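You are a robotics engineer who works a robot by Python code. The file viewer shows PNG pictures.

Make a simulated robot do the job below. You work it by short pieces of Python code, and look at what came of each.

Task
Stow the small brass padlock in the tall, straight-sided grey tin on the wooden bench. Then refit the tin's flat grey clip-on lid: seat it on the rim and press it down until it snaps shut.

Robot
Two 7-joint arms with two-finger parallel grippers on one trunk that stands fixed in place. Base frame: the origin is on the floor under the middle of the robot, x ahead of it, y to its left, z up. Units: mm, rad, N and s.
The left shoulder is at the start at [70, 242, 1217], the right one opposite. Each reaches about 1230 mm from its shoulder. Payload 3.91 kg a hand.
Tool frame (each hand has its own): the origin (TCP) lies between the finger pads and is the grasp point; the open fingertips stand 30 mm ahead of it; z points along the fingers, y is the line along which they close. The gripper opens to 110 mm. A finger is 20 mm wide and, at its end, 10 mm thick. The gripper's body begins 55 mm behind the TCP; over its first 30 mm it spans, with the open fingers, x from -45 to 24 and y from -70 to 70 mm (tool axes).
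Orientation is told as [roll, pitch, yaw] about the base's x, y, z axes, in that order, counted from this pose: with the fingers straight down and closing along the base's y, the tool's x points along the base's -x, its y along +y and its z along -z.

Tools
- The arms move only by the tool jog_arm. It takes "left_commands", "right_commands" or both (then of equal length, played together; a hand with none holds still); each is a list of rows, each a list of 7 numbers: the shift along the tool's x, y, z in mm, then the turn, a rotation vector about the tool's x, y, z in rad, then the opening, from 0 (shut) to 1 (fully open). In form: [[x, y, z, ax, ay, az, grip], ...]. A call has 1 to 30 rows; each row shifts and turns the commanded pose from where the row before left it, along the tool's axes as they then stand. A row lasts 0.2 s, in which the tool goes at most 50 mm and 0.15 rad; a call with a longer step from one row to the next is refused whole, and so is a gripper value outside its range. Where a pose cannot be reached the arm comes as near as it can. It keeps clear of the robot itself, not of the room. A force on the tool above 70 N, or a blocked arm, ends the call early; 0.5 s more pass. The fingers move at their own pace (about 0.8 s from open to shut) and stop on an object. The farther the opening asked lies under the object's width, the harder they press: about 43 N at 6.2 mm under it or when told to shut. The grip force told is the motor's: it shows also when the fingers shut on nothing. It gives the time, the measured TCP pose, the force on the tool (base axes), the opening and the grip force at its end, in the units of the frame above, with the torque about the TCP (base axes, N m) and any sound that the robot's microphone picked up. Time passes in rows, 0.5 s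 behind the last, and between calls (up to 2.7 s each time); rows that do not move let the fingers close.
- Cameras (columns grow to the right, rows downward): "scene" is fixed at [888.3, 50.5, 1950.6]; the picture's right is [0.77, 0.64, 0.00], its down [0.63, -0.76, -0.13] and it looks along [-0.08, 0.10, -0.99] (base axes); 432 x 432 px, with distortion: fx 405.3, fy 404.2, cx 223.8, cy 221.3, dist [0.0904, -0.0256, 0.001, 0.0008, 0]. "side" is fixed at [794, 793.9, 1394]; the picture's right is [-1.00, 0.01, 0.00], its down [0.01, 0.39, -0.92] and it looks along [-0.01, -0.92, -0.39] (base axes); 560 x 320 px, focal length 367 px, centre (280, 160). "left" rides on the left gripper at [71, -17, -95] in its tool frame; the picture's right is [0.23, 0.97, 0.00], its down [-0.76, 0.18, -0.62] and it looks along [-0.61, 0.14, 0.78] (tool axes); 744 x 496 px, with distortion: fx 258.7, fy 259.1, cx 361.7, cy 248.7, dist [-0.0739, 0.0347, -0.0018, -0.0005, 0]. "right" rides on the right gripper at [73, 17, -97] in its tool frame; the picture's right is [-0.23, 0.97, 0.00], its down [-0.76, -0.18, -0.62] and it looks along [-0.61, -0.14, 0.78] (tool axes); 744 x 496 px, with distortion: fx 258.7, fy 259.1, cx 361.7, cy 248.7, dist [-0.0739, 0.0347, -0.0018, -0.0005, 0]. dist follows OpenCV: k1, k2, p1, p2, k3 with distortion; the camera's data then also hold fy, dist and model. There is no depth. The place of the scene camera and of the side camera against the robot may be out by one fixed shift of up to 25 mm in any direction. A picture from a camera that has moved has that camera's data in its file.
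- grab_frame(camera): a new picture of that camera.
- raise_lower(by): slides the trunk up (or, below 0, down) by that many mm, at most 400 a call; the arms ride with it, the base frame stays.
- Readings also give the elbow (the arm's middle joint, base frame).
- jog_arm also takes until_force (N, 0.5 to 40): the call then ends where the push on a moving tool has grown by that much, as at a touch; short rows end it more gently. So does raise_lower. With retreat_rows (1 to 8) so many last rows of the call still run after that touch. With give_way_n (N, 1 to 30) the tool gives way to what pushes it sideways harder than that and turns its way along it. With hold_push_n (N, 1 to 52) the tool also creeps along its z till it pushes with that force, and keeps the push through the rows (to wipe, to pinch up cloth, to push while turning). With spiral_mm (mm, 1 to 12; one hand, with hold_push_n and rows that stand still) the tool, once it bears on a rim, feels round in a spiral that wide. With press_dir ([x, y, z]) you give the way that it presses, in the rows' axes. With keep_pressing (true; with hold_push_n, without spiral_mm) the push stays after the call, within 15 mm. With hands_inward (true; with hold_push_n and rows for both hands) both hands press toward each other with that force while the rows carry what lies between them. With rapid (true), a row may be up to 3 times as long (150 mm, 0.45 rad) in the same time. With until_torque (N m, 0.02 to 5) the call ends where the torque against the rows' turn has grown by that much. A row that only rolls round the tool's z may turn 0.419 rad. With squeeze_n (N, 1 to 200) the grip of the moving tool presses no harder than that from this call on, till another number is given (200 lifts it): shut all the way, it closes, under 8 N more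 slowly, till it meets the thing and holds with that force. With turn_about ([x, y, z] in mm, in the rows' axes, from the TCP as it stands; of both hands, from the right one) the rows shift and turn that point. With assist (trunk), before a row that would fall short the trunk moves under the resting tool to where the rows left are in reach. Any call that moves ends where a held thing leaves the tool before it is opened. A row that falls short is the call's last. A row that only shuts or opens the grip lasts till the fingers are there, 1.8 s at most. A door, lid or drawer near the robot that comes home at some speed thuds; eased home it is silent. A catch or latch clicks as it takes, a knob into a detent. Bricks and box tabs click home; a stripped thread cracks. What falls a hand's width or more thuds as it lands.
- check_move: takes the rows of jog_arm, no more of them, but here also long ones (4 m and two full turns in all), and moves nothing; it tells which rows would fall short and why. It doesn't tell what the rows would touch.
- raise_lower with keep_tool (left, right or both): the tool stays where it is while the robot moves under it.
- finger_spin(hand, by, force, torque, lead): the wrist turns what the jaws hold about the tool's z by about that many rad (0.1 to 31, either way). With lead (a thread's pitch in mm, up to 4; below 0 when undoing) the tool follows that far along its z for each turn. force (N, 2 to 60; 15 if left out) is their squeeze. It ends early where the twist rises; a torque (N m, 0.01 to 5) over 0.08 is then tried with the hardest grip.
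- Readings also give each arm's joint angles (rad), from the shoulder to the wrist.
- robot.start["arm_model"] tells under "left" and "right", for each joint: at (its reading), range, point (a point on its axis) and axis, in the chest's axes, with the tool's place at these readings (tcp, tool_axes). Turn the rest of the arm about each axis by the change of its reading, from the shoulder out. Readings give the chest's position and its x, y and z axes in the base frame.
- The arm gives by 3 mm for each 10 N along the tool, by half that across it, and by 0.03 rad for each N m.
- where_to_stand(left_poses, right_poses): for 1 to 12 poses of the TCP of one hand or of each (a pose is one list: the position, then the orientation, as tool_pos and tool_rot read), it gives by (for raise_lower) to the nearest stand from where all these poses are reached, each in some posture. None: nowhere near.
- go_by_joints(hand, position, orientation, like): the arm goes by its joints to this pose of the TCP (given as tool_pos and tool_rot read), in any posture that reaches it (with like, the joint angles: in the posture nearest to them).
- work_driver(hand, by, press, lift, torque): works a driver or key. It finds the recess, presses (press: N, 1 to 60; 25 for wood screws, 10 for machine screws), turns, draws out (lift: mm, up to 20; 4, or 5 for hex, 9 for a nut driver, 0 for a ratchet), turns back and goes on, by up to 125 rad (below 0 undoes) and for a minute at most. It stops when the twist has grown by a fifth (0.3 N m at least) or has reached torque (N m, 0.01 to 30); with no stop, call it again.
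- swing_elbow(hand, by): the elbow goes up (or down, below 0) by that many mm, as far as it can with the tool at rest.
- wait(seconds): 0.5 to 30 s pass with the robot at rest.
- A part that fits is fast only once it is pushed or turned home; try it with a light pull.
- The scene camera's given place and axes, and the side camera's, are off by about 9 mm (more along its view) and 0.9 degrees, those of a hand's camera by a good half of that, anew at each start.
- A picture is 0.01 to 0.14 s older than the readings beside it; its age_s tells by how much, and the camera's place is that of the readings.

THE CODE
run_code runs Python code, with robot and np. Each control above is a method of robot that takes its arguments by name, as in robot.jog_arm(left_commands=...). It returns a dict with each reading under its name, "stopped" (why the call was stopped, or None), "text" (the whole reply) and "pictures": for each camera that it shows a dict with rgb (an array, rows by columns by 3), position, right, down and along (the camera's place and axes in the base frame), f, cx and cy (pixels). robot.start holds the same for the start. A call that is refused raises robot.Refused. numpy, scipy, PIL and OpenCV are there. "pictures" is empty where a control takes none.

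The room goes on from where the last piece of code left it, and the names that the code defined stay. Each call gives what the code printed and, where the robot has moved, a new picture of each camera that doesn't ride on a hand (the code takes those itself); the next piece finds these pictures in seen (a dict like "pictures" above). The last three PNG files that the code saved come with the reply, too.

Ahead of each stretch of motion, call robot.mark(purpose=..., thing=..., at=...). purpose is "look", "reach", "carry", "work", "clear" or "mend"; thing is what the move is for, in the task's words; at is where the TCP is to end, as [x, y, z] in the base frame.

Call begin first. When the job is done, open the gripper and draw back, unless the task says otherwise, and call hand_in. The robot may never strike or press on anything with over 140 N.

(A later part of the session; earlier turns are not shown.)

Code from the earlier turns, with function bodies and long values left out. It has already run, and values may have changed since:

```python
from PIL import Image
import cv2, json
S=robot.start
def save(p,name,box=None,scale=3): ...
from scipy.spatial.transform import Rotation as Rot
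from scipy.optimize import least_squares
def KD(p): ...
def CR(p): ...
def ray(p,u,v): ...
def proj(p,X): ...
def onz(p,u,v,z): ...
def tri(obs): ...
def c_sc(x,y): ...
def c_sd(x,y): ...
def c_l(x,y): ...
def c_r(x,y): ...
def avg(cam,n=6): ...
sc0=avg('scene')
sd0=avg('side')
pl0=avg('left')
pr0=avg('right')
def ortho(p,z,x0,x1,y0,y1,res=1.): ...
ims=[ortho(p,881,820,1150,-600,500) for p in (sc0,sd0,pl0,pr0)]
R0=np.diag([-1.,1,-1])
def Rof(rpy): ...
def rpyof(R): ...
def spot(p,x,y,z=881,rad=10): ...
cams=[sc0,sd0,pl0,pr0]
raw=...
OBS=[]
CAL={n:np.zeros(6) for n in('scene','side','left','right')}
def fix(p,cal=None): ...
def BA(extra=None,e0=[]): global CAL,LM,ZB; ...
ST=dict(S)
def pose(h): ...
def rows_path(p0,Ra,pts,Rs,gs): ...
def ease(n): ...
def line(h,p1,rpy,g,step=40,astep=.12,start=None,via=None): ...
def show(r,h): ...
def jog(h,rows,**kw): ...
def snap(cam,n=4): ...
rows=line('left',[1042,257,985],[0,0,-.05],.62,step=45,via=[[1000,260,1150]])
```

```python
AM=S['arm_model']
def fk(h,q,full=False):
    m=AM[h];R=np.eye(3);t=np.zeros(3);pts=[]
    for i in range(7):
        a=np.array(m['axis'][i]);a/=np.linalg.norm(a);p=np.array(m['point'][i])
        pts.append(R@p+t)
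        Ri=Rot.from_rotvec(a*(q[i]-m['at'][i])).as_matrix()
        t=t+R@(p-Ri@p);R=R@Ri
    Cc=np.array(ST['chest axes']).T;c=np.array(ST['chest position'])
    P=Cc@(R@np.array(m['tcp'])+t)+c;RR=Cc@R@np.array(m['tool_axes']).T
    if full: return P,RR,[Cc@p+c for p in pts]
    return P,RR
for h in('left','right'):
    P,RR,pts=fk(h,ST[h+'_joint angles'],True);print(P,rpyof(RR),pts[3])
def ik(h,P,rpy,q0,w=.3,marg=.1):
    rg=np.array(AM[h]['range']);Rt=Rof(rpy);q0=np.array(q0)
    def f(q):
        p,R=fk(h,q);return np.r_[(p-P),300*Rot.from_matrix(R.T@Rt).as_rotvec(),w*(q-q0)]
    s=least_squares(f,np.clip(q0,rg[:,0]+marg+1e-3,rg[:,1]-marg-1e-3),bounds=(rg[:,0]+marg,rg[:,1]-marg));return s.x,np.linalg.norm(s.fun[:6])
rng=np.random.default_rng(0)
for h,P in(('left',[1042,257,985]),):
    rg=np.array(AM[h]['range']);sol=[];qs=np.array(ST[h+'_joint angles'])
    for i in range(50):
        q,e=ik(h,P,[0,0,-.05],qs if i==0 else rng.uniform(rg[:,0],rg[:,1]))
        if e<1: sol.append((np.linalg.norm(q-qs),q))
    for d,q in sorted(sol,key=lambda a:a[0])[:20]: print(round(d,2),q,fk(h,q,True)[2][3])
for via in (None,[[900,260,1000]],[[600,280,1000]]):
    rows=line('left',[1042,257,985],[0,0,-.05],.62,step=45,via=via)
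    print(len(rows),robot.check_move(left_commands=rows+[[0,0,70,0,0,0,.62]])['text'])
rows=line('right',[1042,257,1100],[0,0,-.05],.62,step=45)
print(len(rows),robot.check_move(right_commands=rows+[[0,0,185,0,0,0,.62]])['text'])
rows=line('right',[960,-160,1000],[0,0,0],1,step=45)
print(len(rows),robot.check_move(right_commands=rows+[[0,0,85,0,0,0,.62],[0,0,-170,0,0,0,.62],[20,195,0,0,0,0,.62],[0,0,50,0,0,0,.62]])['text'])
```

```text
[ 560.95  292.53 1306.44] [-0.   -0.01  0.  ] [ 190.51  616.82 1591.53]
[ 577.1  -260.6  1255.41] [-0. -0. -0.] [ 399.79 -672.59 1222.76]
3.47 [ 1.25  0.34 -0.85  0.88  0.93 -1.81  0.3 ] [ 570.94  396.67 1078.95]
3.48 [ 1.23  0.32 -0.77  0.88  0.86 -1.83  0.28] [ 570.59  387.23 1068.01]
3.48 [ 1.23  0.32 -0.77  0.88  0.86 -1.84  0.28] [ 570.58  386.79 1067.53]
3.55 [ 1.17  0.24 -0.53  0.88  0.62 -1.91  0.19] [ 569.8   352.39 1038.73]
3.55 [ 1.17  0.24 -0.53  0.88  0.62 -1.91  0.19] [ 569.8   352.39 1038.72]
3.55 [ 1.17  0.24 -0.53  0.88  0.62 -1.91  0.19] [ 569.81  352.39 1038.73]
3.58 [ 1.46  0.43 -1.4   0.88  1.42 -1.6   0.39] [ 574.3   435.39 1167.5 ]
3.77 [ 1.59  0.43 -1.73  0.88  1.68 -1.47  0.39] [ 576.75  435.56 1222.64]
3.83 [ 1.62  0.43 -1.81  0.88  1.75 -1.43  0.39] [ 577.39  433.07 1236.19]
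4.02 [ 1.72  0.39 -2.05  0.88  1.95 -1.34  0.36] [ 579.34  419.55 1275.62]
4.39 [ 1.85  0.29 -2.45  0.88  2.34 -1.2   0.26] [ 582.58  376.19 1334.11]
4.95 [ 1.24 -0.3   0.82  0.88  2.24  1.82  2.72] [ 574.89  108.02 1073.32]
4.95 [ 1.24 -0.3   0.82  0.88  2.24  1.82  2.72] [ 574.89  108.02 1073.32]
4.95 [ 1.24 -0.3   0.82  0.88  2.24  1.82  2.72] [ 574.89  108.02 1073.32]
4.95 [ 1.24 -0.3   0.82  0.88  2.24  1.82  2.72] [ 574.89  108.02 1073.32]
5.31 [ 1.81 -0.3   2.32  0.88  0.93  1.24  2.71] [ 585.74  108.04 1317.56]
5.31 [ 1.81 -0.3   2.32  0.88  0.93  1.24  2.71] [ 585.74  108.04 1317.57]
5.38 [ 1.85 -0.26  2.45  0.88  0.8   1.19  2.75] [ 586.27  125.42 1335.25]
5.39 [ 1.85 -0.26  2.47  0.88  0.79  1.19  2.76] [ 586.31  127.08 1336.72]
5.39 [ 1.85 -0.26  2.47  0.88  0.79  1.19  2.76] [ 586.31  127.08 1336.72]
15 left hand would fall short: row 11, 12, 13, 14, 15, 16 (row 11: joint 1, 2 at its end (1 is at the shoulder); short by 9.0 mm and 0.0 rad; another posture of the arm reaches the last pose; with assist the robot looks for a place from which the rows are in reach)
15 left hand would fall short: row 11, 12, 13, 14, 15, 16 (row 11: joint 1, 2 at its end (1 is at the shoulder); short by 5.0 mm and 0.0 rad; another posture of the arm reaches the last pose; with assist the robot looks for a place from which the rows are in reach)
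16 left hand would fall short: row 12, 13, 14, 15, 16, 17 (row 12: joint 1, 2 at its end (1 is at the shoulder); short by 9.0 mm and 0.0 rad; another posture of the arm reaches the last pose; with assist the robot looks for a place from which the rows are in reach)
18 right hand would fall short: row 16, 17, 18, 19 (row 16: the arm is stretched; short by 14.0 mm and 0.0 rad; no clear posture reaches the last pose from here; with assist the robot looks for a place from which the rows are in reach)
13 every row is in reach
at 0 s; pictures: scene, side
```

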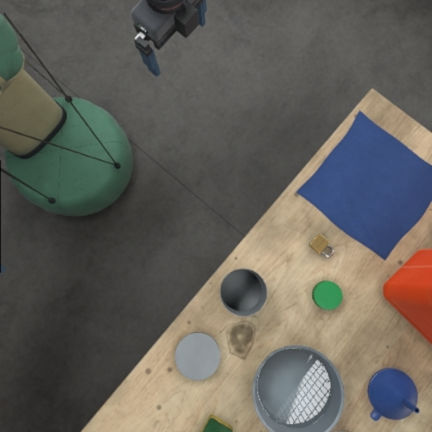

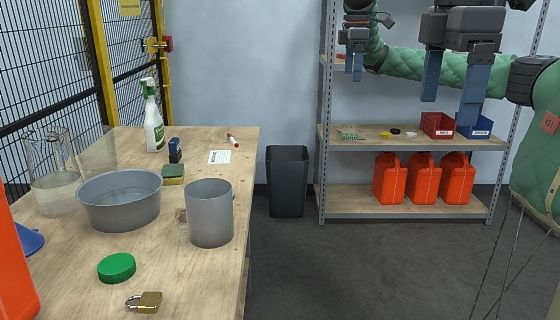

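```python
qs=np.array(ST['left_joint angles'])
for P in ([1000,257,1060],[900,257,1100]):
  for seed in ([1.46,0.43,-1.4,0.88,1.42,-1.6,0.39],[1.3,0.4,-1.0,0.88,1.1,-1.75,0.33]):
    q,e=ik('left',P,[0,0,-.05],seed);print(P,q,e)
    for a in np.linspace(0,1,9):
        p,R,pts=fk('left',qs+(q-qs)*a,True);print('  ',p,rpyof(R),'elbow',pts[3])
```

```text
[1000, 257, 1060] [ 1.51  0.52 -1.38  1.08  1.45 -1.69  0.49] 0.00012809223742916062
   [ 560.95  292.53 1306.44] [-0.   -0.01  0.  ] elbow [ 190.51  616.82 1591.53]
   [ 587.12  457.51 1335.94] [-0.15 -0.12  0.24] elbow [ 109.24  699.56 1507.33]
   [ 596.23  597.88 1299.45] [-0.31 -0.13  0.42] elbow [  71.49  755.84 1393.02]
   [ 622.28  679.37 1210.46] [-0.43 -0.07  0.51] elbow [  86.    781.96 1271.43]
   [ 681.81  685.37 1105.19] [-0.5   0.01  0.5 ] elbow [ 150.26  776.43 1166.98]
   [ 768.    620.95 1021.93] [-0.5   0.07  0.4 ] elbow [ 251.07  739.96 1100.26]
   [860.39 508.82 984.21] [-0.43  0.09  0.26] elbow [ 367.66  675.43 1083.56]
   [940.46 379.06 997.81] [-0.26  0.06  0.1 ] elbow [ 476.43  587.49 1118.5 ]
   [1000.  257. 1060.] [-0.    0.   -0.05] elbow [ 556.05  482.03 1196.17]
[1000, 257, 1060] [ 1.33  0.46 -0.98  1.08  1.13 -1.87  0.44] 0.00012596150101528762
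   [ 560.95  292.53 1306.44] [-0.   -0.01  0.  ] elbow [ 190.51  616.82 1591.53]
   [ 590.21  453.84 1343.43] [-0.11 -0.15  0.2 ] elbow [ 115.3   701.1  1504.01]
   [ 600.59  597.89 1317.46] [-0.24 -0.2   0.37] elbow [  80.08  757.56 1387.58]
   [ 623.56  691.34 1237.31] [-0.35 -0.16  0.48] elbow [  93.13  782.5  1262.72]
   [ 677.84  714.18 1134.11] [-0.4  -0.09  0.49] elbow [ 153.01  774.3  1151.52]
   [ 761.63  664.25 1045.26] [-0.41 -0.02  0.42] elbow [ 248.9   733.58 1073.3 ]
   [857.07 555.67 998.52] [-0.35  0.02  0.28] elbow [ 362.76  663.16 1040.7 ]
   [ 941.99  411.98 1004.58] [-0.22  0.03  0.11] elbow [ 473.08  567.73 1057.27]
   [1000.  257. 1060.] [-0.    0.   -0.05] elbow [ 559.2   453.54 1116.92]
[900, 257, 1100] [ 1.52  0.69 -1.35  1.43  1.51 -1.75  0.68] 0.000274899942595367
   [ 560.95  292.53 1306.44] [-0.   -0.01  0.  ] elbow [ 190.51  616.82 1591.53]
   [ 572.13  438.84 1328.43] [-0.11 -0.1   0.22] elbow [ 108.98  693.41 1516.87]
   [ 572.63  556.82 1298.18] [-0.24 -0.11  0.38] elbow [  66.69  748.24 1413.87]
   [ 589.53  623.81 1228.29] [-0.35 -0.06  0.46] elbow [  71.93  778.26 1302.22]
   [ 635.49  629.31 1146.56] [-0.42  0.01  0.45] elbow [ 123.67  781.97 1203.32]
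   [ 705.19  577.03 1081.57] [-0.43  0.06  0.36] elbow [ 211.71  759.52 1135.97]
   [ 782.1   482.78 1050.99] [-0.37  0.08  0.23] elbow [ 318.95  712.64 1112.6 ]
   [ 849.78  368.88 1058.59] [-0.23  0.05  0.08] elbow [ 424.96  644.44 1136.98]
   [ 900.  257. 1100.] [-0.    0.   -0.05] elbow [ 510.14  559.04 1203.89]
[900, 257, 1100] [ 1.34  0.64 -1.06  1.43  1.33 -1.91  0.66] 0.00030325912427936474
   [ 560.95  292.53 1306.44] [-0.   -0.01  0.  ] elbow [ 190.51  616.82 1591.53]
   [ 574.    435.43 1330.92] [-0.09 -0.11  0.19] elbow [ 115.09  694.69 1514.06]
   [ 575.72  554.3  1305.38] [-0.2  -0.13  0.34] elbow [  75.76  749.82 1409.68]
   [ 590.9   627.4  1240.08] [-0.29 -0.09  0.43] elbow [  80.32  779.13 1295.87]
   [ 633.05  642.71 1159.58] [-0.35 -0.03  0.43] elbow [ 128.55  781.03 1191.83]
   [ 700.07  600.08 1091.46] [-0.36  0.02  0.36] elbow [ 212.31  755.57 1114.94]
   [ 777.96  509.99 1055.68] [-0.32  0.05  0.24] elbow [ 317.04  704.4  1077.53]
   [ 849.08  389.52 1059.65] [-0.2   0.04  0.09] elbow [ 424.58  630.58 1084.7 ]
   [ 900.  257. 1100.] [-0.   -0.   -0.05] elbow [ 516.58  538.38 1133.61]
at 0 s; pictures: none, as the robot has not moved
```

```python
for tilt in (.3,.4,.5):
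    rpy=[0,-tilt,-.05];R=Rof(rpy)
    G=np.array([1043,257,882+3+10*np.sin(tilt)])-30*R[:,2]
    pre=G+[-25,0,90]
    rows=line('right',pre,rpy,.62,step=45,via=[[880,200,1200]])
    rows2=rows_path(pre,R,[G,G+[-10,0,160],np.array([964,35,1085.]),np.array([964,35,962.])],[R,R,Rof([0,0,0]),Rof([0,0,0])],[.62]*4)
    print(tilt,G,len(rows),robot.check_move(right_commands=rows+rows2)['text'])
    q,e=ik('right',G,rpy,[1.4,-.1,-1.4,.6,1.4,-1.4,.3],marg=.02);print(q,e,fk('right',q,True)[2][3:6])
```

```text
0.3 [1034.15  257.44  916.62] 19 every row is in reach
[ 1.44 -0.38 -1.57  0.25  1.29 -1.23  0.73] 3.0792280717217517 [array([ 554.  ,   -6.51, 1153.97]), array([ 703.52,   57.86, 1134.15]), array([ 975.11,  258.38, 1098.12])]
0.4 [1031.33  257.58  916.53] 19 every row is in reach
[ 1.42 -0.28 -1.55  0.48  1.14 -1.21  0.89] 0.00032178177707342117 [array([ 573.62,  -55.66, 1143.87]), array([ 713.56,   27.48, 1124.01]), array([ 957.48,  261.38, 1091.46])]
0.5 [1028.64  257.72  916.12] 19 every row is in reach
[ 1.41 -0.22 -1.56  0.62  1.02 -1.18  1.01] 0.00048411436843128505 [array([ 582.96,  -86.75, 1136.51]), array([ 715.08,    8.21, 1116.13]), array([ 937.7 ,  262.37, 1082.79])]
at 0 s; pictures: scene, side
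```

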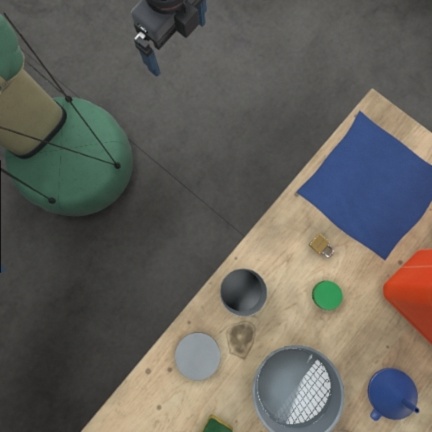

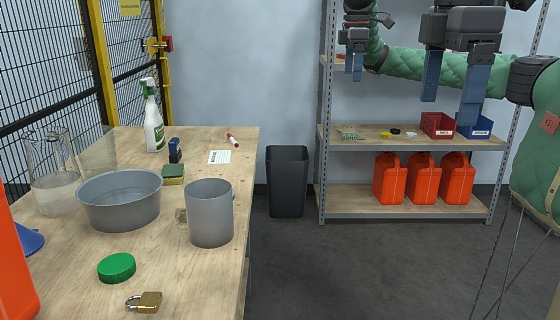

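```python
tilt=.45;rpyL=[0,-tilt,-.05];R=Rof(rpyL)
G=np.array([1043,257,882+3+10*np.sin(tilt)])-30*R[:,2]
pre=G+[-25,0,70]
robot.mark(purpose='reach',thing='small brass padlock',at=[float(v) for v in G])
rows=line('right',pre,rpyL,.62,step=45,via=[[920,220,1180]])
jog('right',rows)
p1=snap('right');save(p1,'r.png',None,1.7)
print(ST['right_joint angles'],ST['right_elbow'],ST['chest position'],pre)
```

```text
t 5.1 stopped None tool_pos=[1004.1, 255.3, 988.3] tool_rot=[-0.001, -0.443, -0.053] contact_force=[0.3, -0.4, -0.1] torque=[-0.01, -0.02, 0.0] grip_width=68.0 finger_force=0.2
{"right joints allow a turn about the tool's z of": [2.094, -4.014]}
[1.527, -0.129, -1.592, 0.846, 1.152, -1.304, 1.089] [601.2, -134.7, 1189.0] [10.9, 4.4, 1213.1] [1004.97  257.65  986.36]
at 5 s; pictures: scene, side, r.png
```

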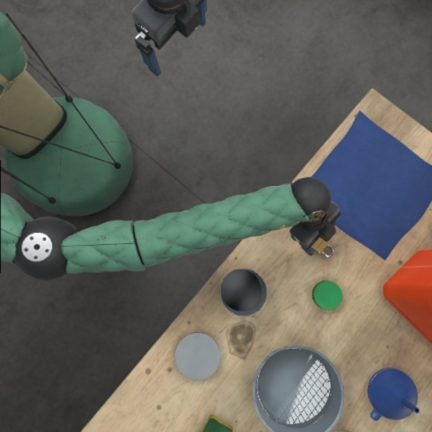

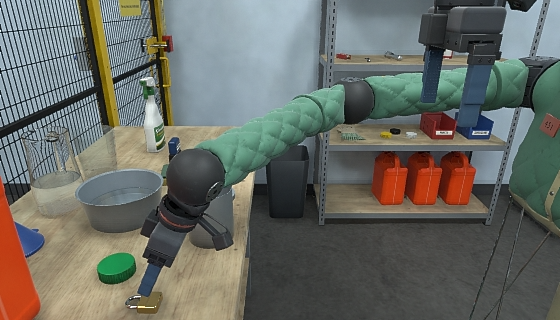

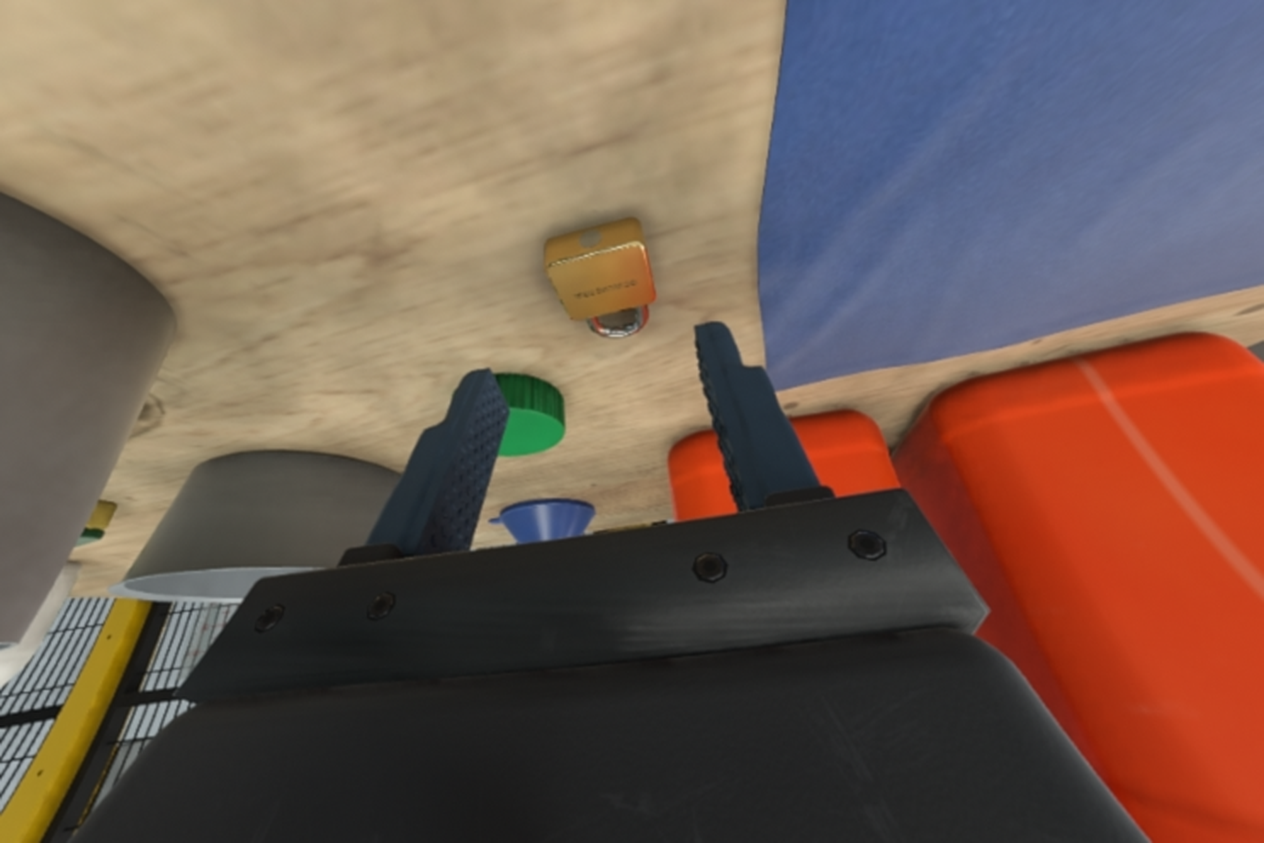

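```python
from PIL import ImageDraw
def overlay(p,name,box,scale,polys=(),pts=()):
    im=Image.fromarray(np.asarray(p['rgb']).clip(0,255).astype(np.uint8)).crop(box)
    im=im.resize((int(im.width*scale),int(im.height*scale)),Image.BICUBIC);d=ImageDraw.Draw(im)
    q=fix(p)
    T=lambda X:[tuple(a) for a in (proj(q,X)+.5-box[:2])*scale]
    for P in polys: d.line(T(P),fill=(255,0,0))
    for P in pts:
        for u,v in T(P): d.ellipse([u-1.5,v-1.5,u+1.5,v+1.5],fill=(0,255,0))
    if name: im.save(name)
    return im
def fingers(P,R,w):
    out=[]
    for s_ in(-1,1):
        a=s_*w/2;b=s_*(w/2+10)
        out.append(np.array([[10,a,0],[10,a,30],[10,b,30],[-10,b,30],[-10,a,30],[10,a,30],[-10,a,30],[-10,a,0]])@R.T+P)
    return out
overlay(p1,'r.png',(250,110,480,300),5,fingers(*p1['pose'],p1['gw']))
sd1=snap('side');sc1=snap('scene')
overlay(sd1,'side.png',(100,230,200,320),9,fingers(*p1['pose'],p1['gw']))
ims=[ortho(fix(p),ZB,880,1200,50,450,.6) for p in (sc0,sd0,p1,pr0)]
Image.fromarray(np.vstack([np.hstack(ims[:2]),np.hstack(ims[2:])]).astype(np.uint8)).save('o.png')
```

```text
at 5 s; pictures: r.png, side.png, o.png
```

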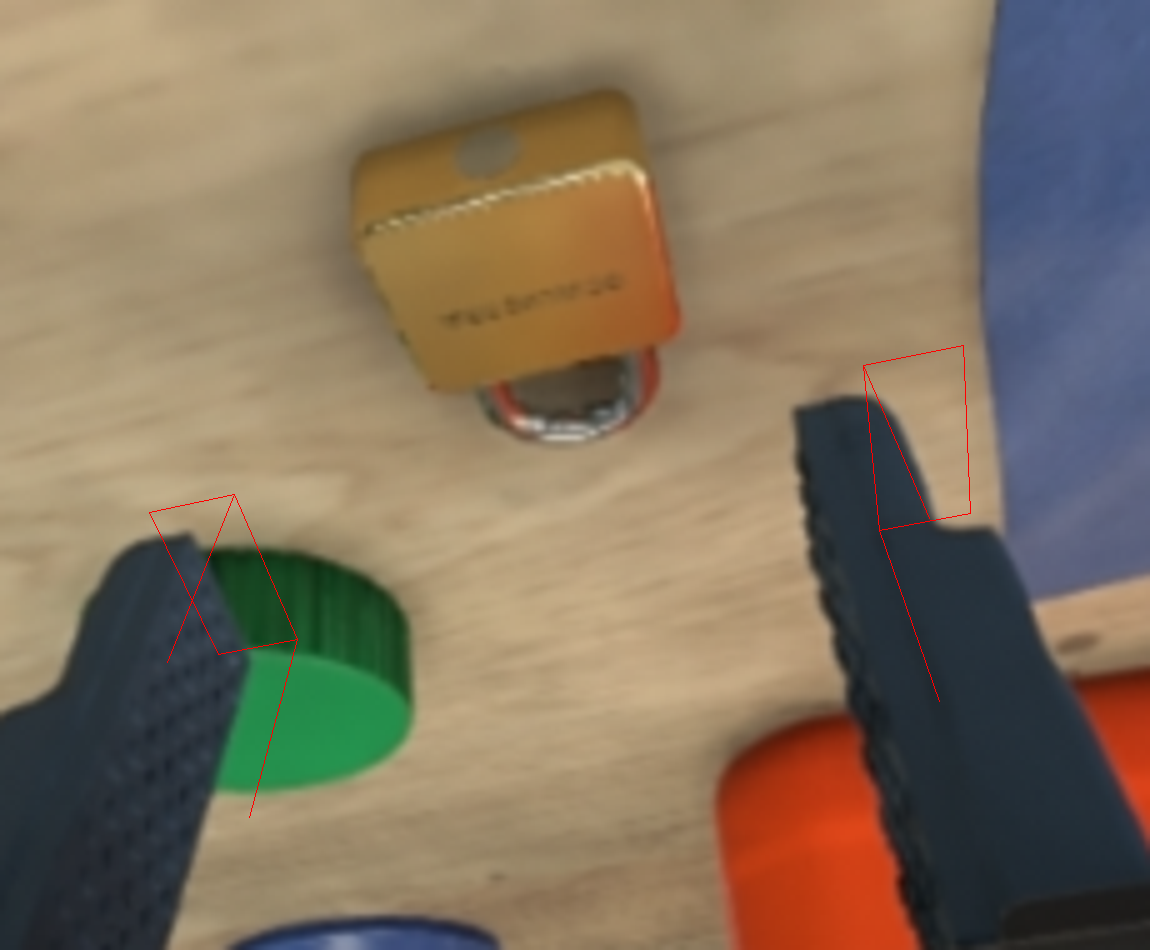

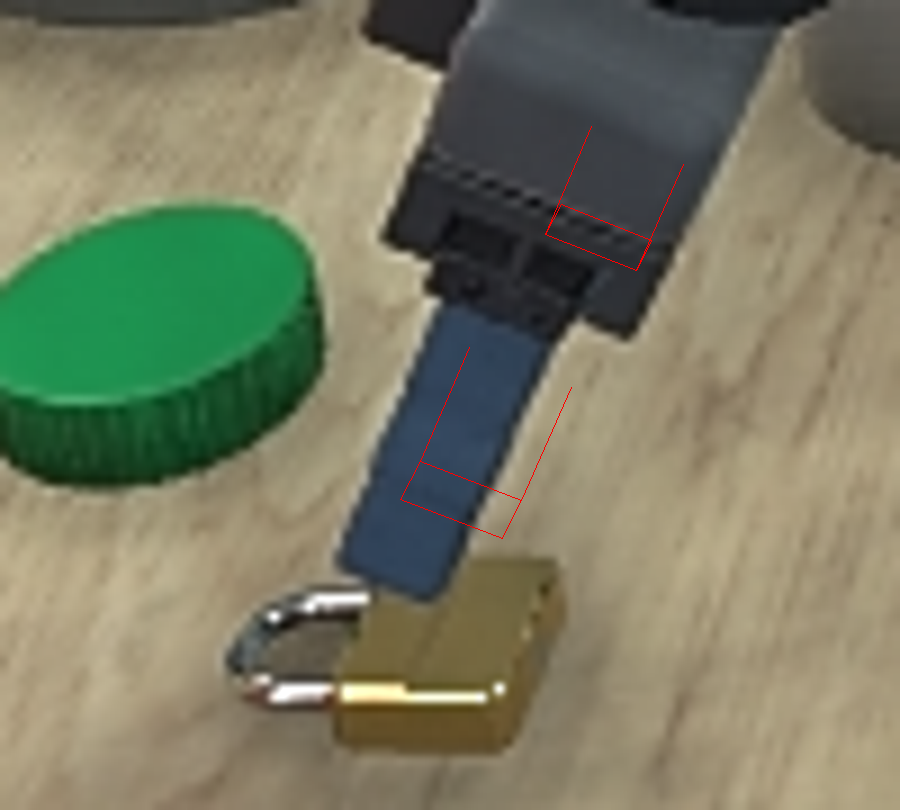

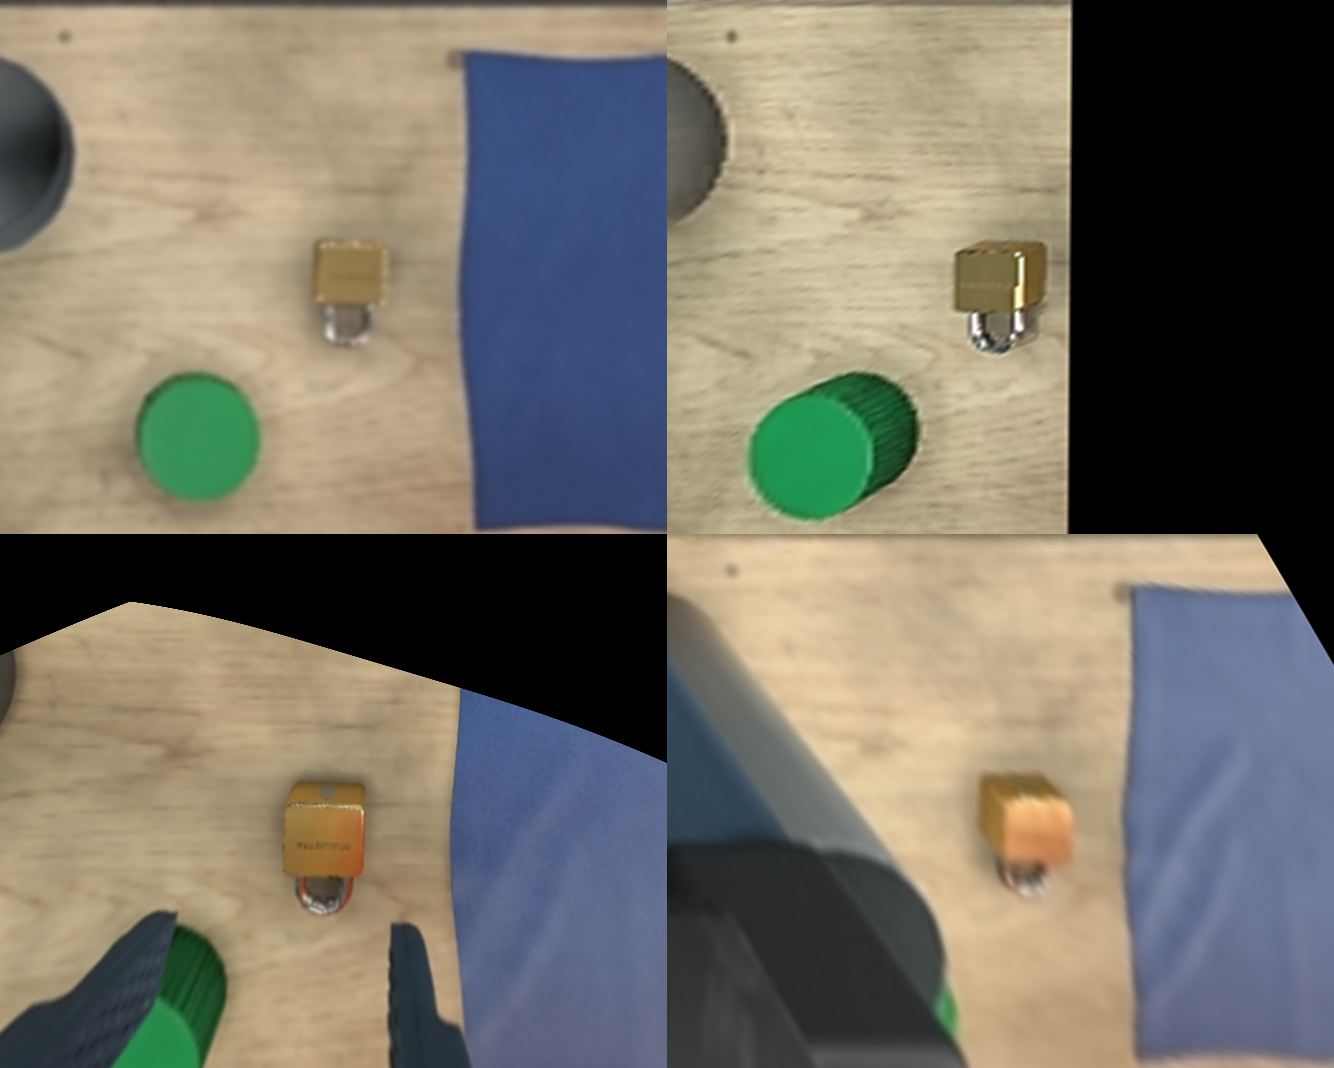

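```python
pr0['pose']=(np.array(S['right_tool_pos']),Rof(S['right_tool_rot']));pr0['gw']=109.8
pl0['pose']=(np.array(S['left_tool_pos']),Rof(S['left_tool_rot']));pl0['gw']=109.8
a=overlay(pr0,None,(210,160,510,280),4,fingers(*pr0['pose'],109.8));b=overlay(pl0,None,(210,160,510,280),4,fingers(*pl0['pose'],109.8))
Image.fromarray(np.vstack([a,b])).save('r.png')
overlay(sd0,'side.png',(330,20,510,140),7,fingers(*pr0['pose'],109.8)+fingers(*pl0['pose'],109.8))
a=overlay(sc0,None,(120,0,220,90),6,fingers(*pl0['pose'],109.8));b=overlay(sc1,None,(270,180,370,270),6,fingers(*p1['pose'],68))
Image.fromarray(np.hstack([a,b])).save('scene.png')
for p in (pr0,p1,pl0):
    P,R=p['pose'];print(R.T@(p['position']-P),CR(p)@R)
```

```text
[ 72.2   16.3  -96.47] [[-0.23  0.97  0.  ]
 [-0.76 -0.18 -0.62]
 [-0.6  -0.14  0.78]]
[ 73.01  16.81 -93.76] [[-0.23  0.97  0.  ]
 [-0.76 -0.18 -0.62]
 [-0.61 -0.14  0.78]]
[ 70.48 -15.6  -94.49] [[ 0.23  0.97  0.  ]
 [-0.76  0.18 -0.63]
 [-0.61  0.14  0.78]]
at 5 s; pictures: r.png, side.png, scene.png
```

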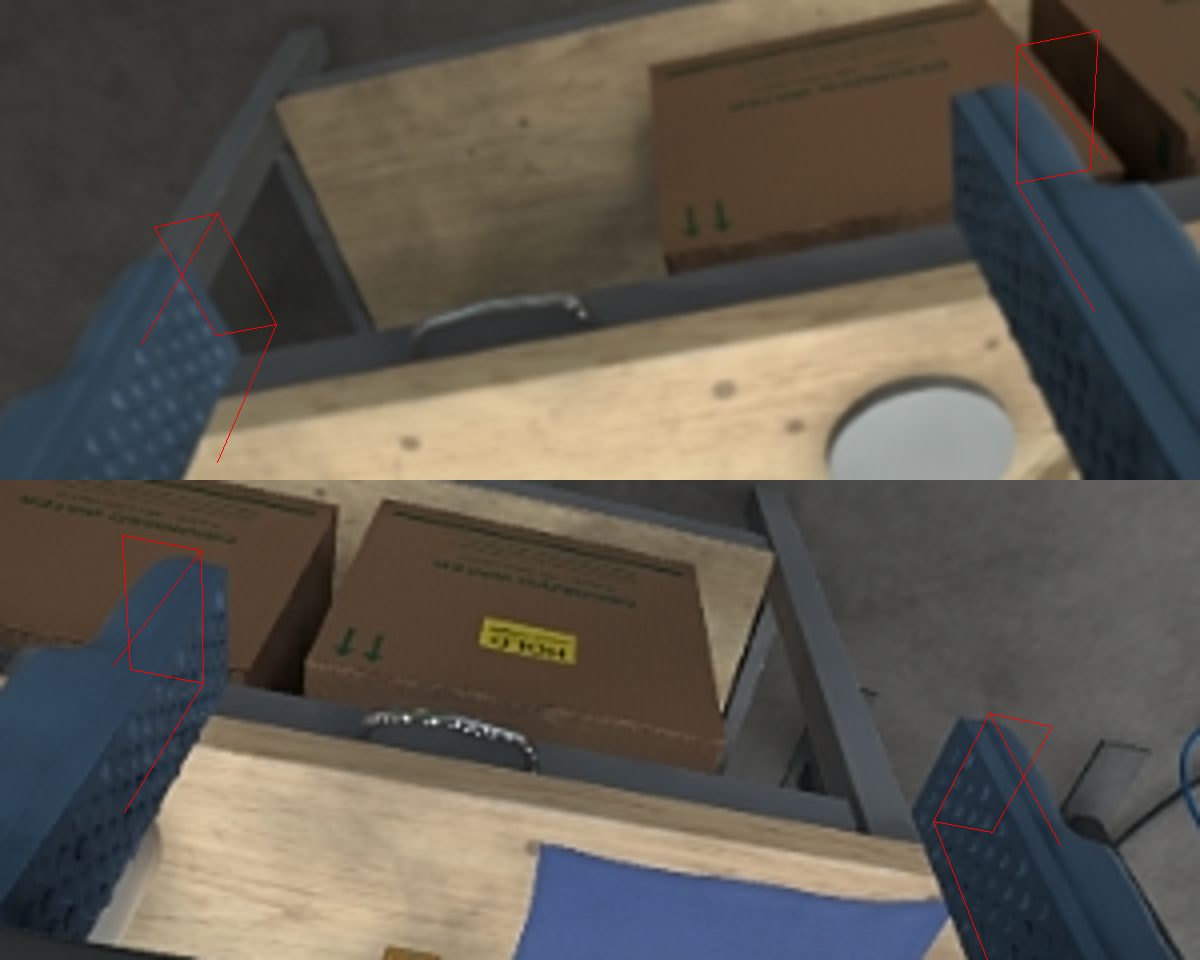

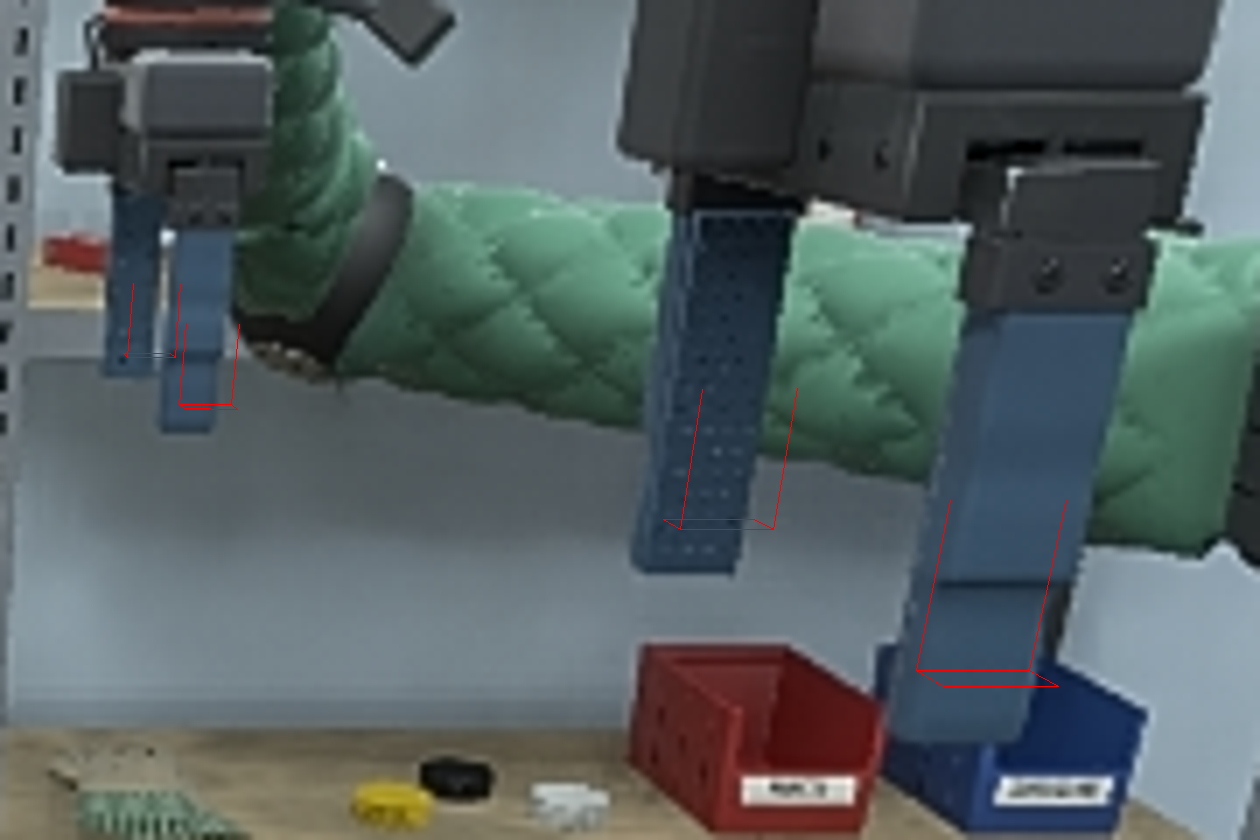

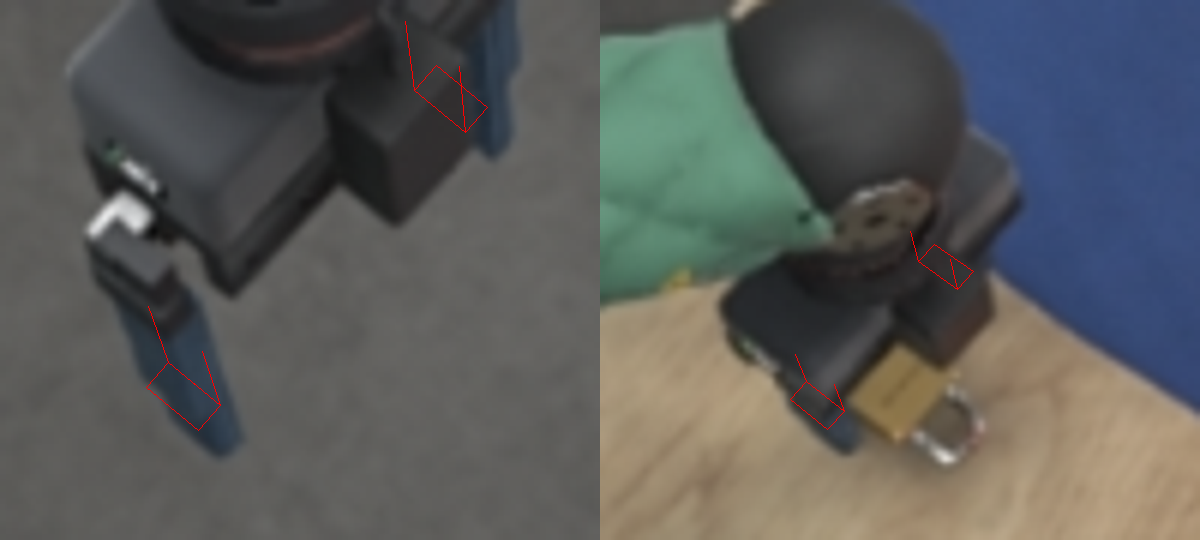

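```python
r=robot.grab_frame(camera='right');print(r.keys())
r=robot.check_move(right_commands=[[0,0,0,0,0,0,.62]]);print(r.keys())
MC={}
for h,p in(('right',pr0),('left',pl0)):
    P,R=p['pose'];MC[h]=(R.T@(p['position']-P),CR(p)@R)
def pose_from(p):
    t,M=MC[p['cam']];R=CR(p).T@M;return p['position']-R@t,R
P,R=pose_from(p1);print(P,rpyof(R))
p1['pose']=(P,R)
def z2(box,s,x,y): return np.array([box[0]+x/s-.5,box[1]+y/s-.5])
FO=[] # picture, pose, (xsign, y, outer), uv, sigma
b=(210,160)
for xs,y,u,v in[(1,-54.9,178,250),(-1,-54.9,238,348),(1,54.9,952,95),(-1,54.9,954,215)]: FO.append((pr0,pr0['pose'],xs,y,z2(b,4,u,v),.7))
for xs,y,u,v in[(1,-54.9,227,88),(-1,-54.9,225,210),(1,54.9,961,238),(-1,54.9,914,335)]: FO.append((pl0,pl0['pose'],xs,y,z2(b,4,u,v),.7))
for xs,y,u,v in[(1,-34,189,534),(-1,-34,250,652),(1,34,794,409)]: FO.append((p1,p1['pose'],xs,y,z2((250,110),5,u,v),.7))
for ps,y,u,v in[(pl0['pose'],-54.9,690,574),(pl0['pose'],61,960,742),(pr0['pose'],-54.9,130,376),(pr0['pose'],61,187,432)]: FO.append((sd0,ps,0,y,z2((330,20),7,u,v),.8))
FO.append((sd1,p1['pose'],0,41,z2((100,230),9,386,587),.8))
FO.append((sc0,pl0['pose'],-1,-54.9,z2((120,0),6,243,440),.8));FO.append((sc0,pl0['pose'],-1,54.9,z2((120,0),6,493,162),.8))
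FO.append((sc1,p1['pose'],-1,-34,z2((270,180),6,261,441),.8))
def ex_f(cal,zb,e):
    r=[]
    for p,(P,R),xs,y,uv,sg in FO:
        r+=list((proj(fix(p,cal),P+R@[xs*e[0],y+np.sign(y)*e[1],e[2]])[0]-uv)/sg)
    return r+[(e[0]-9)/1,e[1]/1,(e[2]-30)/.7]
s,e,sde=BA(ex_f,[9,0,30]);print(e,sde);print(np.array(ex_f(CAL,ZB,e)))
def hp(o):
    g=o.mean(2).astype(np.float32);return cv2.GaussianBlur(g,(0,0),2)-cv2.GaussianBlur(g,(0,0),10)
def match(pa,pb,x,y,half=22,srch=12,res=.5):
    a=hp(ortho(fix(pa),ZB,x-half,x+half,y-half,y+half,res));b=hp(ortho(fix(pb),ZB,x-half-srch,x+half+srch,y-half-srch,y+half+srch,res))
    m=cv2.matchTemplate(b,a,cv2.TM_CCOEFF_NORMED);i,j=np.unravel_index(m.argmax(),m.shape)
    di=dj=0
    if 0<i<m.shape[0]-1 and 0<j<m.shape[1]-1:
        di=.5*(m[i-1,j]-m[i+1,j])/(m[i-1,j]-2*m[i,j]+m[i+1,j]);dj=.5*(m[i,j-1]-m[i,j+1])/(m[i,j-1]-2*m[i,j]+m[i,j+1])
    return m.max(),(i+di)*res-srch,(j+dj)*res-srch
for x,y in[(1000,160),(990,230),(1050,130),(1085,100),(965,170),(1050,190),(1010,110)]:
    print(x,y,np.array(match(p1,sd0,x,y)),np.array(match(p1,sc0,x,y)),np.array(match(p1,pr0,x,y)))
```

```text
dict_keys(['stopped', 'text', 'taken', 'pictures'])
dict_keys(['stopped', 'text', 'every row is in reach', 'pictures'])
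[1004.78  255.96  985.86] [-0.   -0.45 -0.05]
cost 24.84051369857943 120 shift [  4.71 -16.29   5.94] zb 897.9679199639774 1.5914029837643546 lm sd [1.64 2.05]
scene [-6.74 13.84  1.23] [ 0.37  0.19 -0.64]
side [ -6.19 -15.94  15.84] [-0.04  0.08 -0.39]
left [  0.5   -0.74 -13.96] [0.17 0.03 0.47]
right [ 6.88 -4.18 -3.6 ] [-0.54  0.26 -0.17]
[ 9.44  0.63 30.19] [0.17 0.39 0.68]
[ 1.01  0.56 -0.45  0.57 -0.25 -0.43  0.15 -0.26 -0.5   0.77  0.07 -1.7
  0.45  0.66 -0.06 -0.09  0.25 -1.2  -0.    1.61 -0.33 -0.81  0.71  0.08
 -0.62 -0.3   0.01  0.16 -0.06 -0.3  -0.18 -0.3   0.16 -0.63 -0.29  0.04
  0.17  0.    0.44  0.63  0.27]
1000 160 [ 0.94 -1.07 -1.51] [ 0.93 -0.81 -0.59] [ 0.5  -1.84 -1.36]
990 230 [  0.5   6.  -12. ] [ 0.7  -0.7  -1.46] [ 0.63  1.48 -0.14]
1050 130 [ 0.87 -0.9  -1.47] [ 0.82 -0.68 -0.42] [  0.23  -9.94 -11.06]
1085 100 [ 0.78 -0.62 -1.67] [ 0.93 -0.19 -0.61] [ 0.11  3.55 10.55]
965 170 [ 0.87 -1.23 -0.88] [ 0.84 -1.05 -0.08] [ 0.79 -1.86 -1.36]
1050 190 [ 0.84 -0.77 -1.55] [ 0.83 -0.41 -0.68] [ 0.19 -5.   12.  ]
1010 110 [ 0.91 -0.85 -1.46] [ 0.58 -0.49  1.03] [0.19 9.14 9.25]
at 5 s; pictures: scene, side
```

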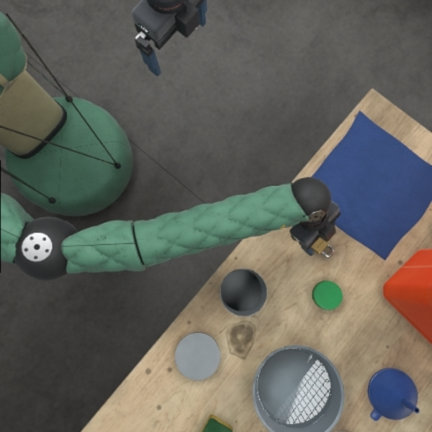

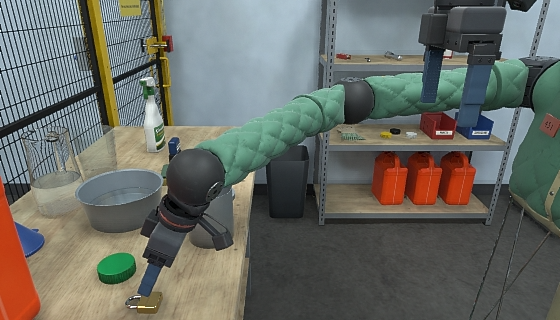

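```python
cnt=0
def addmatch(pa,pbs,xy,thr=.75,lim=5):
    global cnt
    for x,y in xy:
        o=[]
        for pb in pbs:
            m,dx,dy=match(pa,pb,x,y)
            if m>thr and np.hypot(dx,dy)<lim:o.append((pb,proj(fix(pb),[x+dx,y+dy,ZB])[0]))
        if o:
            cnt+=1;k='m%d'%cnt
            for p,uv in o+[(pa,proj(fix(pa),[x,y,ZB])[0])]:OBS.append((k,p,uv))
addmatch(p1,[sd0,sc0,pr0],[(1000,160),(1050,130),(1085,100),(965,170),(1050,190),(1010,110)])
s,e,sde=BA(ex_f,e);print(e)
print('lock',tri([(fix(sc0),*c_sc(763,197)),(fix(sd0),*c_sd(451,845)),(fix(p1),*z2((250,110),5,528,282))]))
print('keyway',tri([(fix(p1),*z2((250,110),5,487,151)),(fix(pr0),*c_r(858,181))]))
print('tin rim',tri([(fix(sc0),*c_sc(422,415)),(fix(sd0),*c_sd(741,293))]))
print('lid',tri([(fix(sc0),*c_sc(215,704)),(fix(pl0),*c_l(199,209)),(fix(pr0),*c_r(162,254))]))
for q in [(763,151),(716,201),(763,243),(811,192),(820,250)]: print(onz(fix(sc0),*c_sc(*q),ZB+15))
for q in [(355,235),(648,160),(683,333),(433,395)]: print(onz(fix(p1),*z2((250,110),5,*q),ZB+14))
def circ(c,r,n=73): 
    a=np.linspace(0,2*np.pi,n);return np.array(c)+np.c_[r*np.cos(a),r*np.sin(a),0*a]
T=tri([(fix(sc0),*c_sc(422,415)),(fix(sd0),*c_sd(741,293))])[0]
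overlay(sd0,'side.png',(170,165,260,260),10,[circ(T,53),circ([T[0],T[1],ZB],53)])
overlay(p1,'r.png',(0,80,200,420),3,[circ(T,53),circ([T[0],T[1],ZB],53)])
```

```text
cost 26.54477869956473 156 shift [  5.17 -15.57   5.83] zb 898.0135790700848 0.9485389941750657 lm sd [1.36 1.19]
scene [-6.12 13.76  0.91] [ 0.36  0.17 -0.68]
side [ -6.71 -15.29  14.41] [-0.    0.08 -0.41]
left [  0.35  -0.75 -14.79] [0.13 0.08 0.46]
right [ 6.91 -4.16 -4.62] [-0.58  0.24 -0.16]
[ 9.5   0.92 30.18]
lock (array([1026.91,  259.2 ,  912.44]), [array([-0.1, -0.2]), array([-0.3,  0.3]), array([-0.8,  0.7])])
keyway (array([1012.11,  259.26,  902.23]), [array([0. , 0.2]), array([-0., -0.])])
tin rim (array([ 951.63,   39.86, 1023.61]), [array([-0.1, -0. ]), array([-0.1,  0. ])])
lid (array([ 970.47, -150.82,  909.02]), [array([-0.4, -0.5]), array([0.7, 0.2]), array([-0.6,  0.5])])
[1011.17  279.45  913.01]
[1008.81  239.98  913.01]
[1043.62  238.46  913.01]
[1046.16  278.57  913.01]
[1070.21  256.02  913.01]
[1010.8   240.96  912.01]
[1011.69  279.8   912.01]
[1044.76  278.54  912.01]
[1044.72  239.64  912.01]
at 5 s; pictures: side.png, r.png
```

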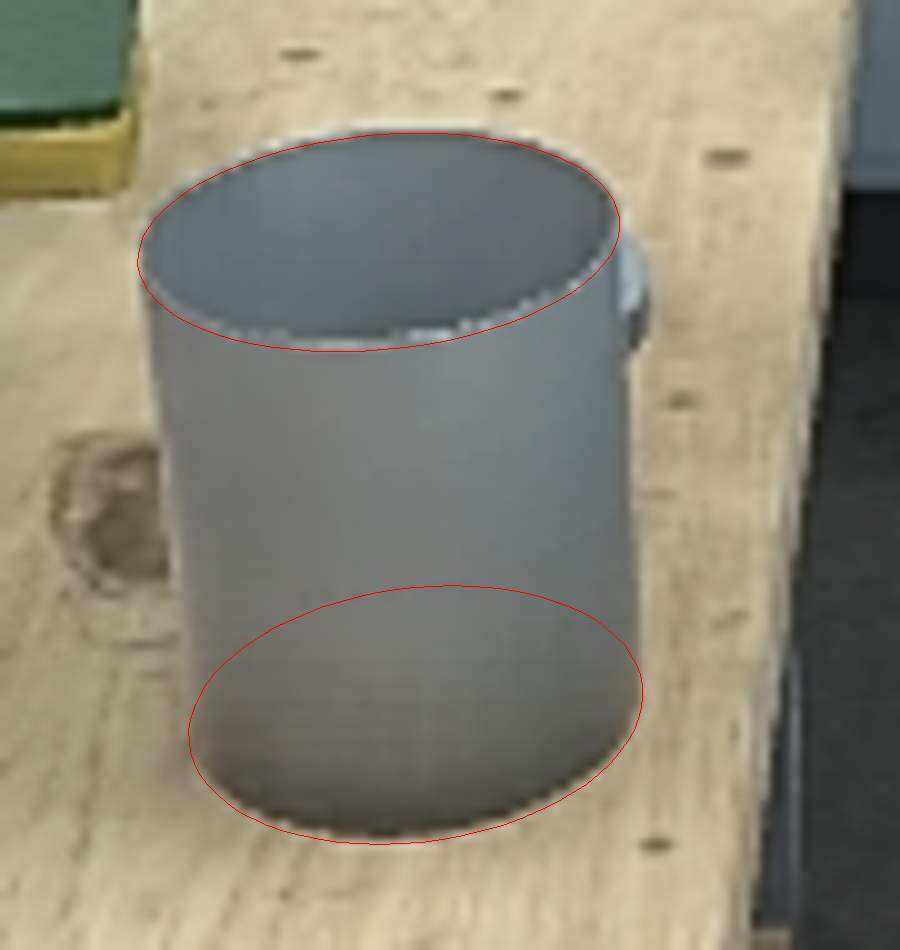

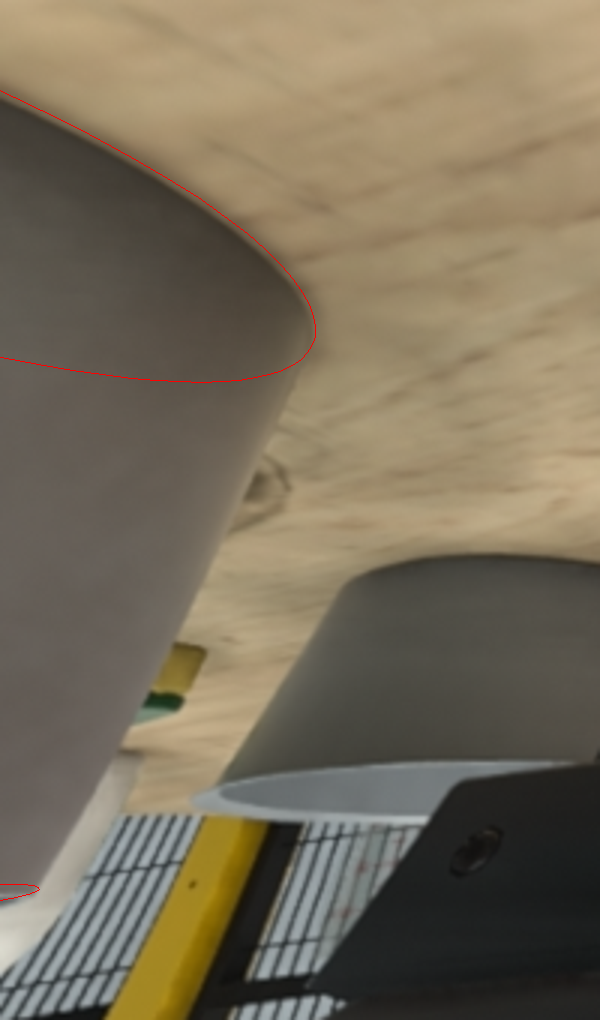

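```python
def now(h='right',n=3):
    ps=[robot.grab_frame(camera=h)['pictures'][h] for i in range(n)]
    p=dict(ps[-1]);p['cam']=h;p['rgb']=np.mean([q['rgb'].astype(float) for q in ps],0)
    p['pose']=pose_from(p);p['gw']=ST[h+'_grip_width'];print('settled',p['pose'][0],np.round(rpyof(p['pose'][1])*1000),'mrad');return p
rpyL=[0,-.45,-.03];R=Rof(rpyL)
G=np.array([1031,259.5,904.6])-30*R[:,2]
robot.mark(purpose='reach',thing='small brass padlock',at=[float(v) for v in G])
rows=line('right',G,rpyL,.62,step=25,start=p1['pose'])+[[0,0,0,0,0,0,0.]]
jog('right',rows)
p2=now();save(p2,'r.png',(200,100,540,340),3);print(G)
```

```text
t 7.3 stopped None tool_pos=[1016.8, 261.0, 934.0] tool_rot=[-0.001, -0.447, -0.03] contact_force=[-0.1, 0.0, 0.1] torque=[-0.03, 0.06, -0.05] grip_width=39.1 finger_force=43.1
{"right joints allow a turn about the tool's z of": [2.094, -4.014]}
settled [1016.78  260.57  933.28] [   1. -451.  -30.] mrad
[1017.96  259.89  931.61]
at 7 s; pictures: scene, side, r.png
```

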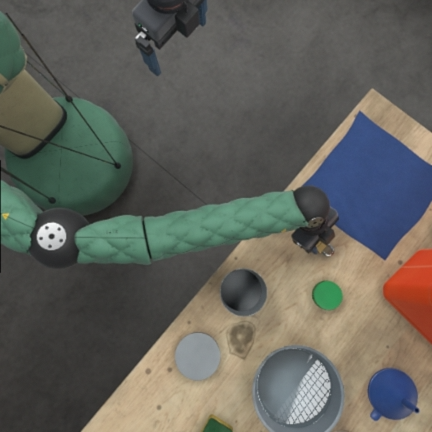

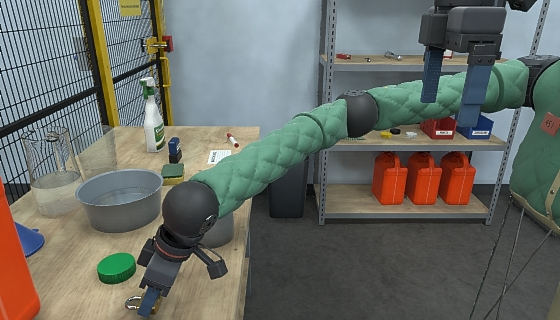

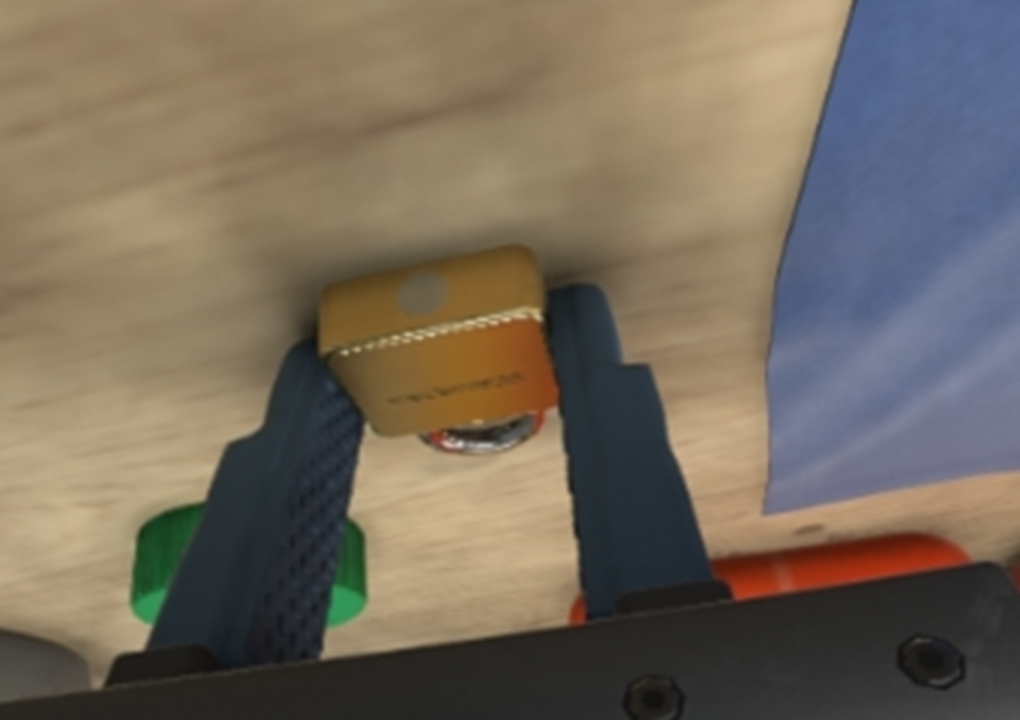

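```python
tgt=[943.5,40,1095]
rows=line('right',tgt,[0,0,0],0.,step=40,start=p2['pose'],via=[[1005,255,1130],[960,130,1140]])
ck=robot.check_move(right_commands=rows+[[0,0,122,0,0,0,0]])['text'];print(len(rows),ck)
if 'every row' in ck:
    robot.mark(purpose='carry',thing='small brass padlock',at=[943.5,40,974])
    jog('right',rows)
    p3=now();save(p3,'r.png',None,1.7)
```

```text
11 every row is in reach
t 10.0 stopped None tool_pos=[941.9, 39.5, 1095.0] tool_rot=[-0.002, -0.007, -0.002] contact_force=[0.3, -0.7, -0.8] torque=[-0.01, 0.01, 0.0] grip_width=39.1 finger_force=43.2
{"right joints allow a turn about the tool's z of": [2.094, -3.84]}
settled [ 943.66   40.   1094.21] [-4. -7. -2.] mrad
at 10 s; pictures: scene, side, r.png
```

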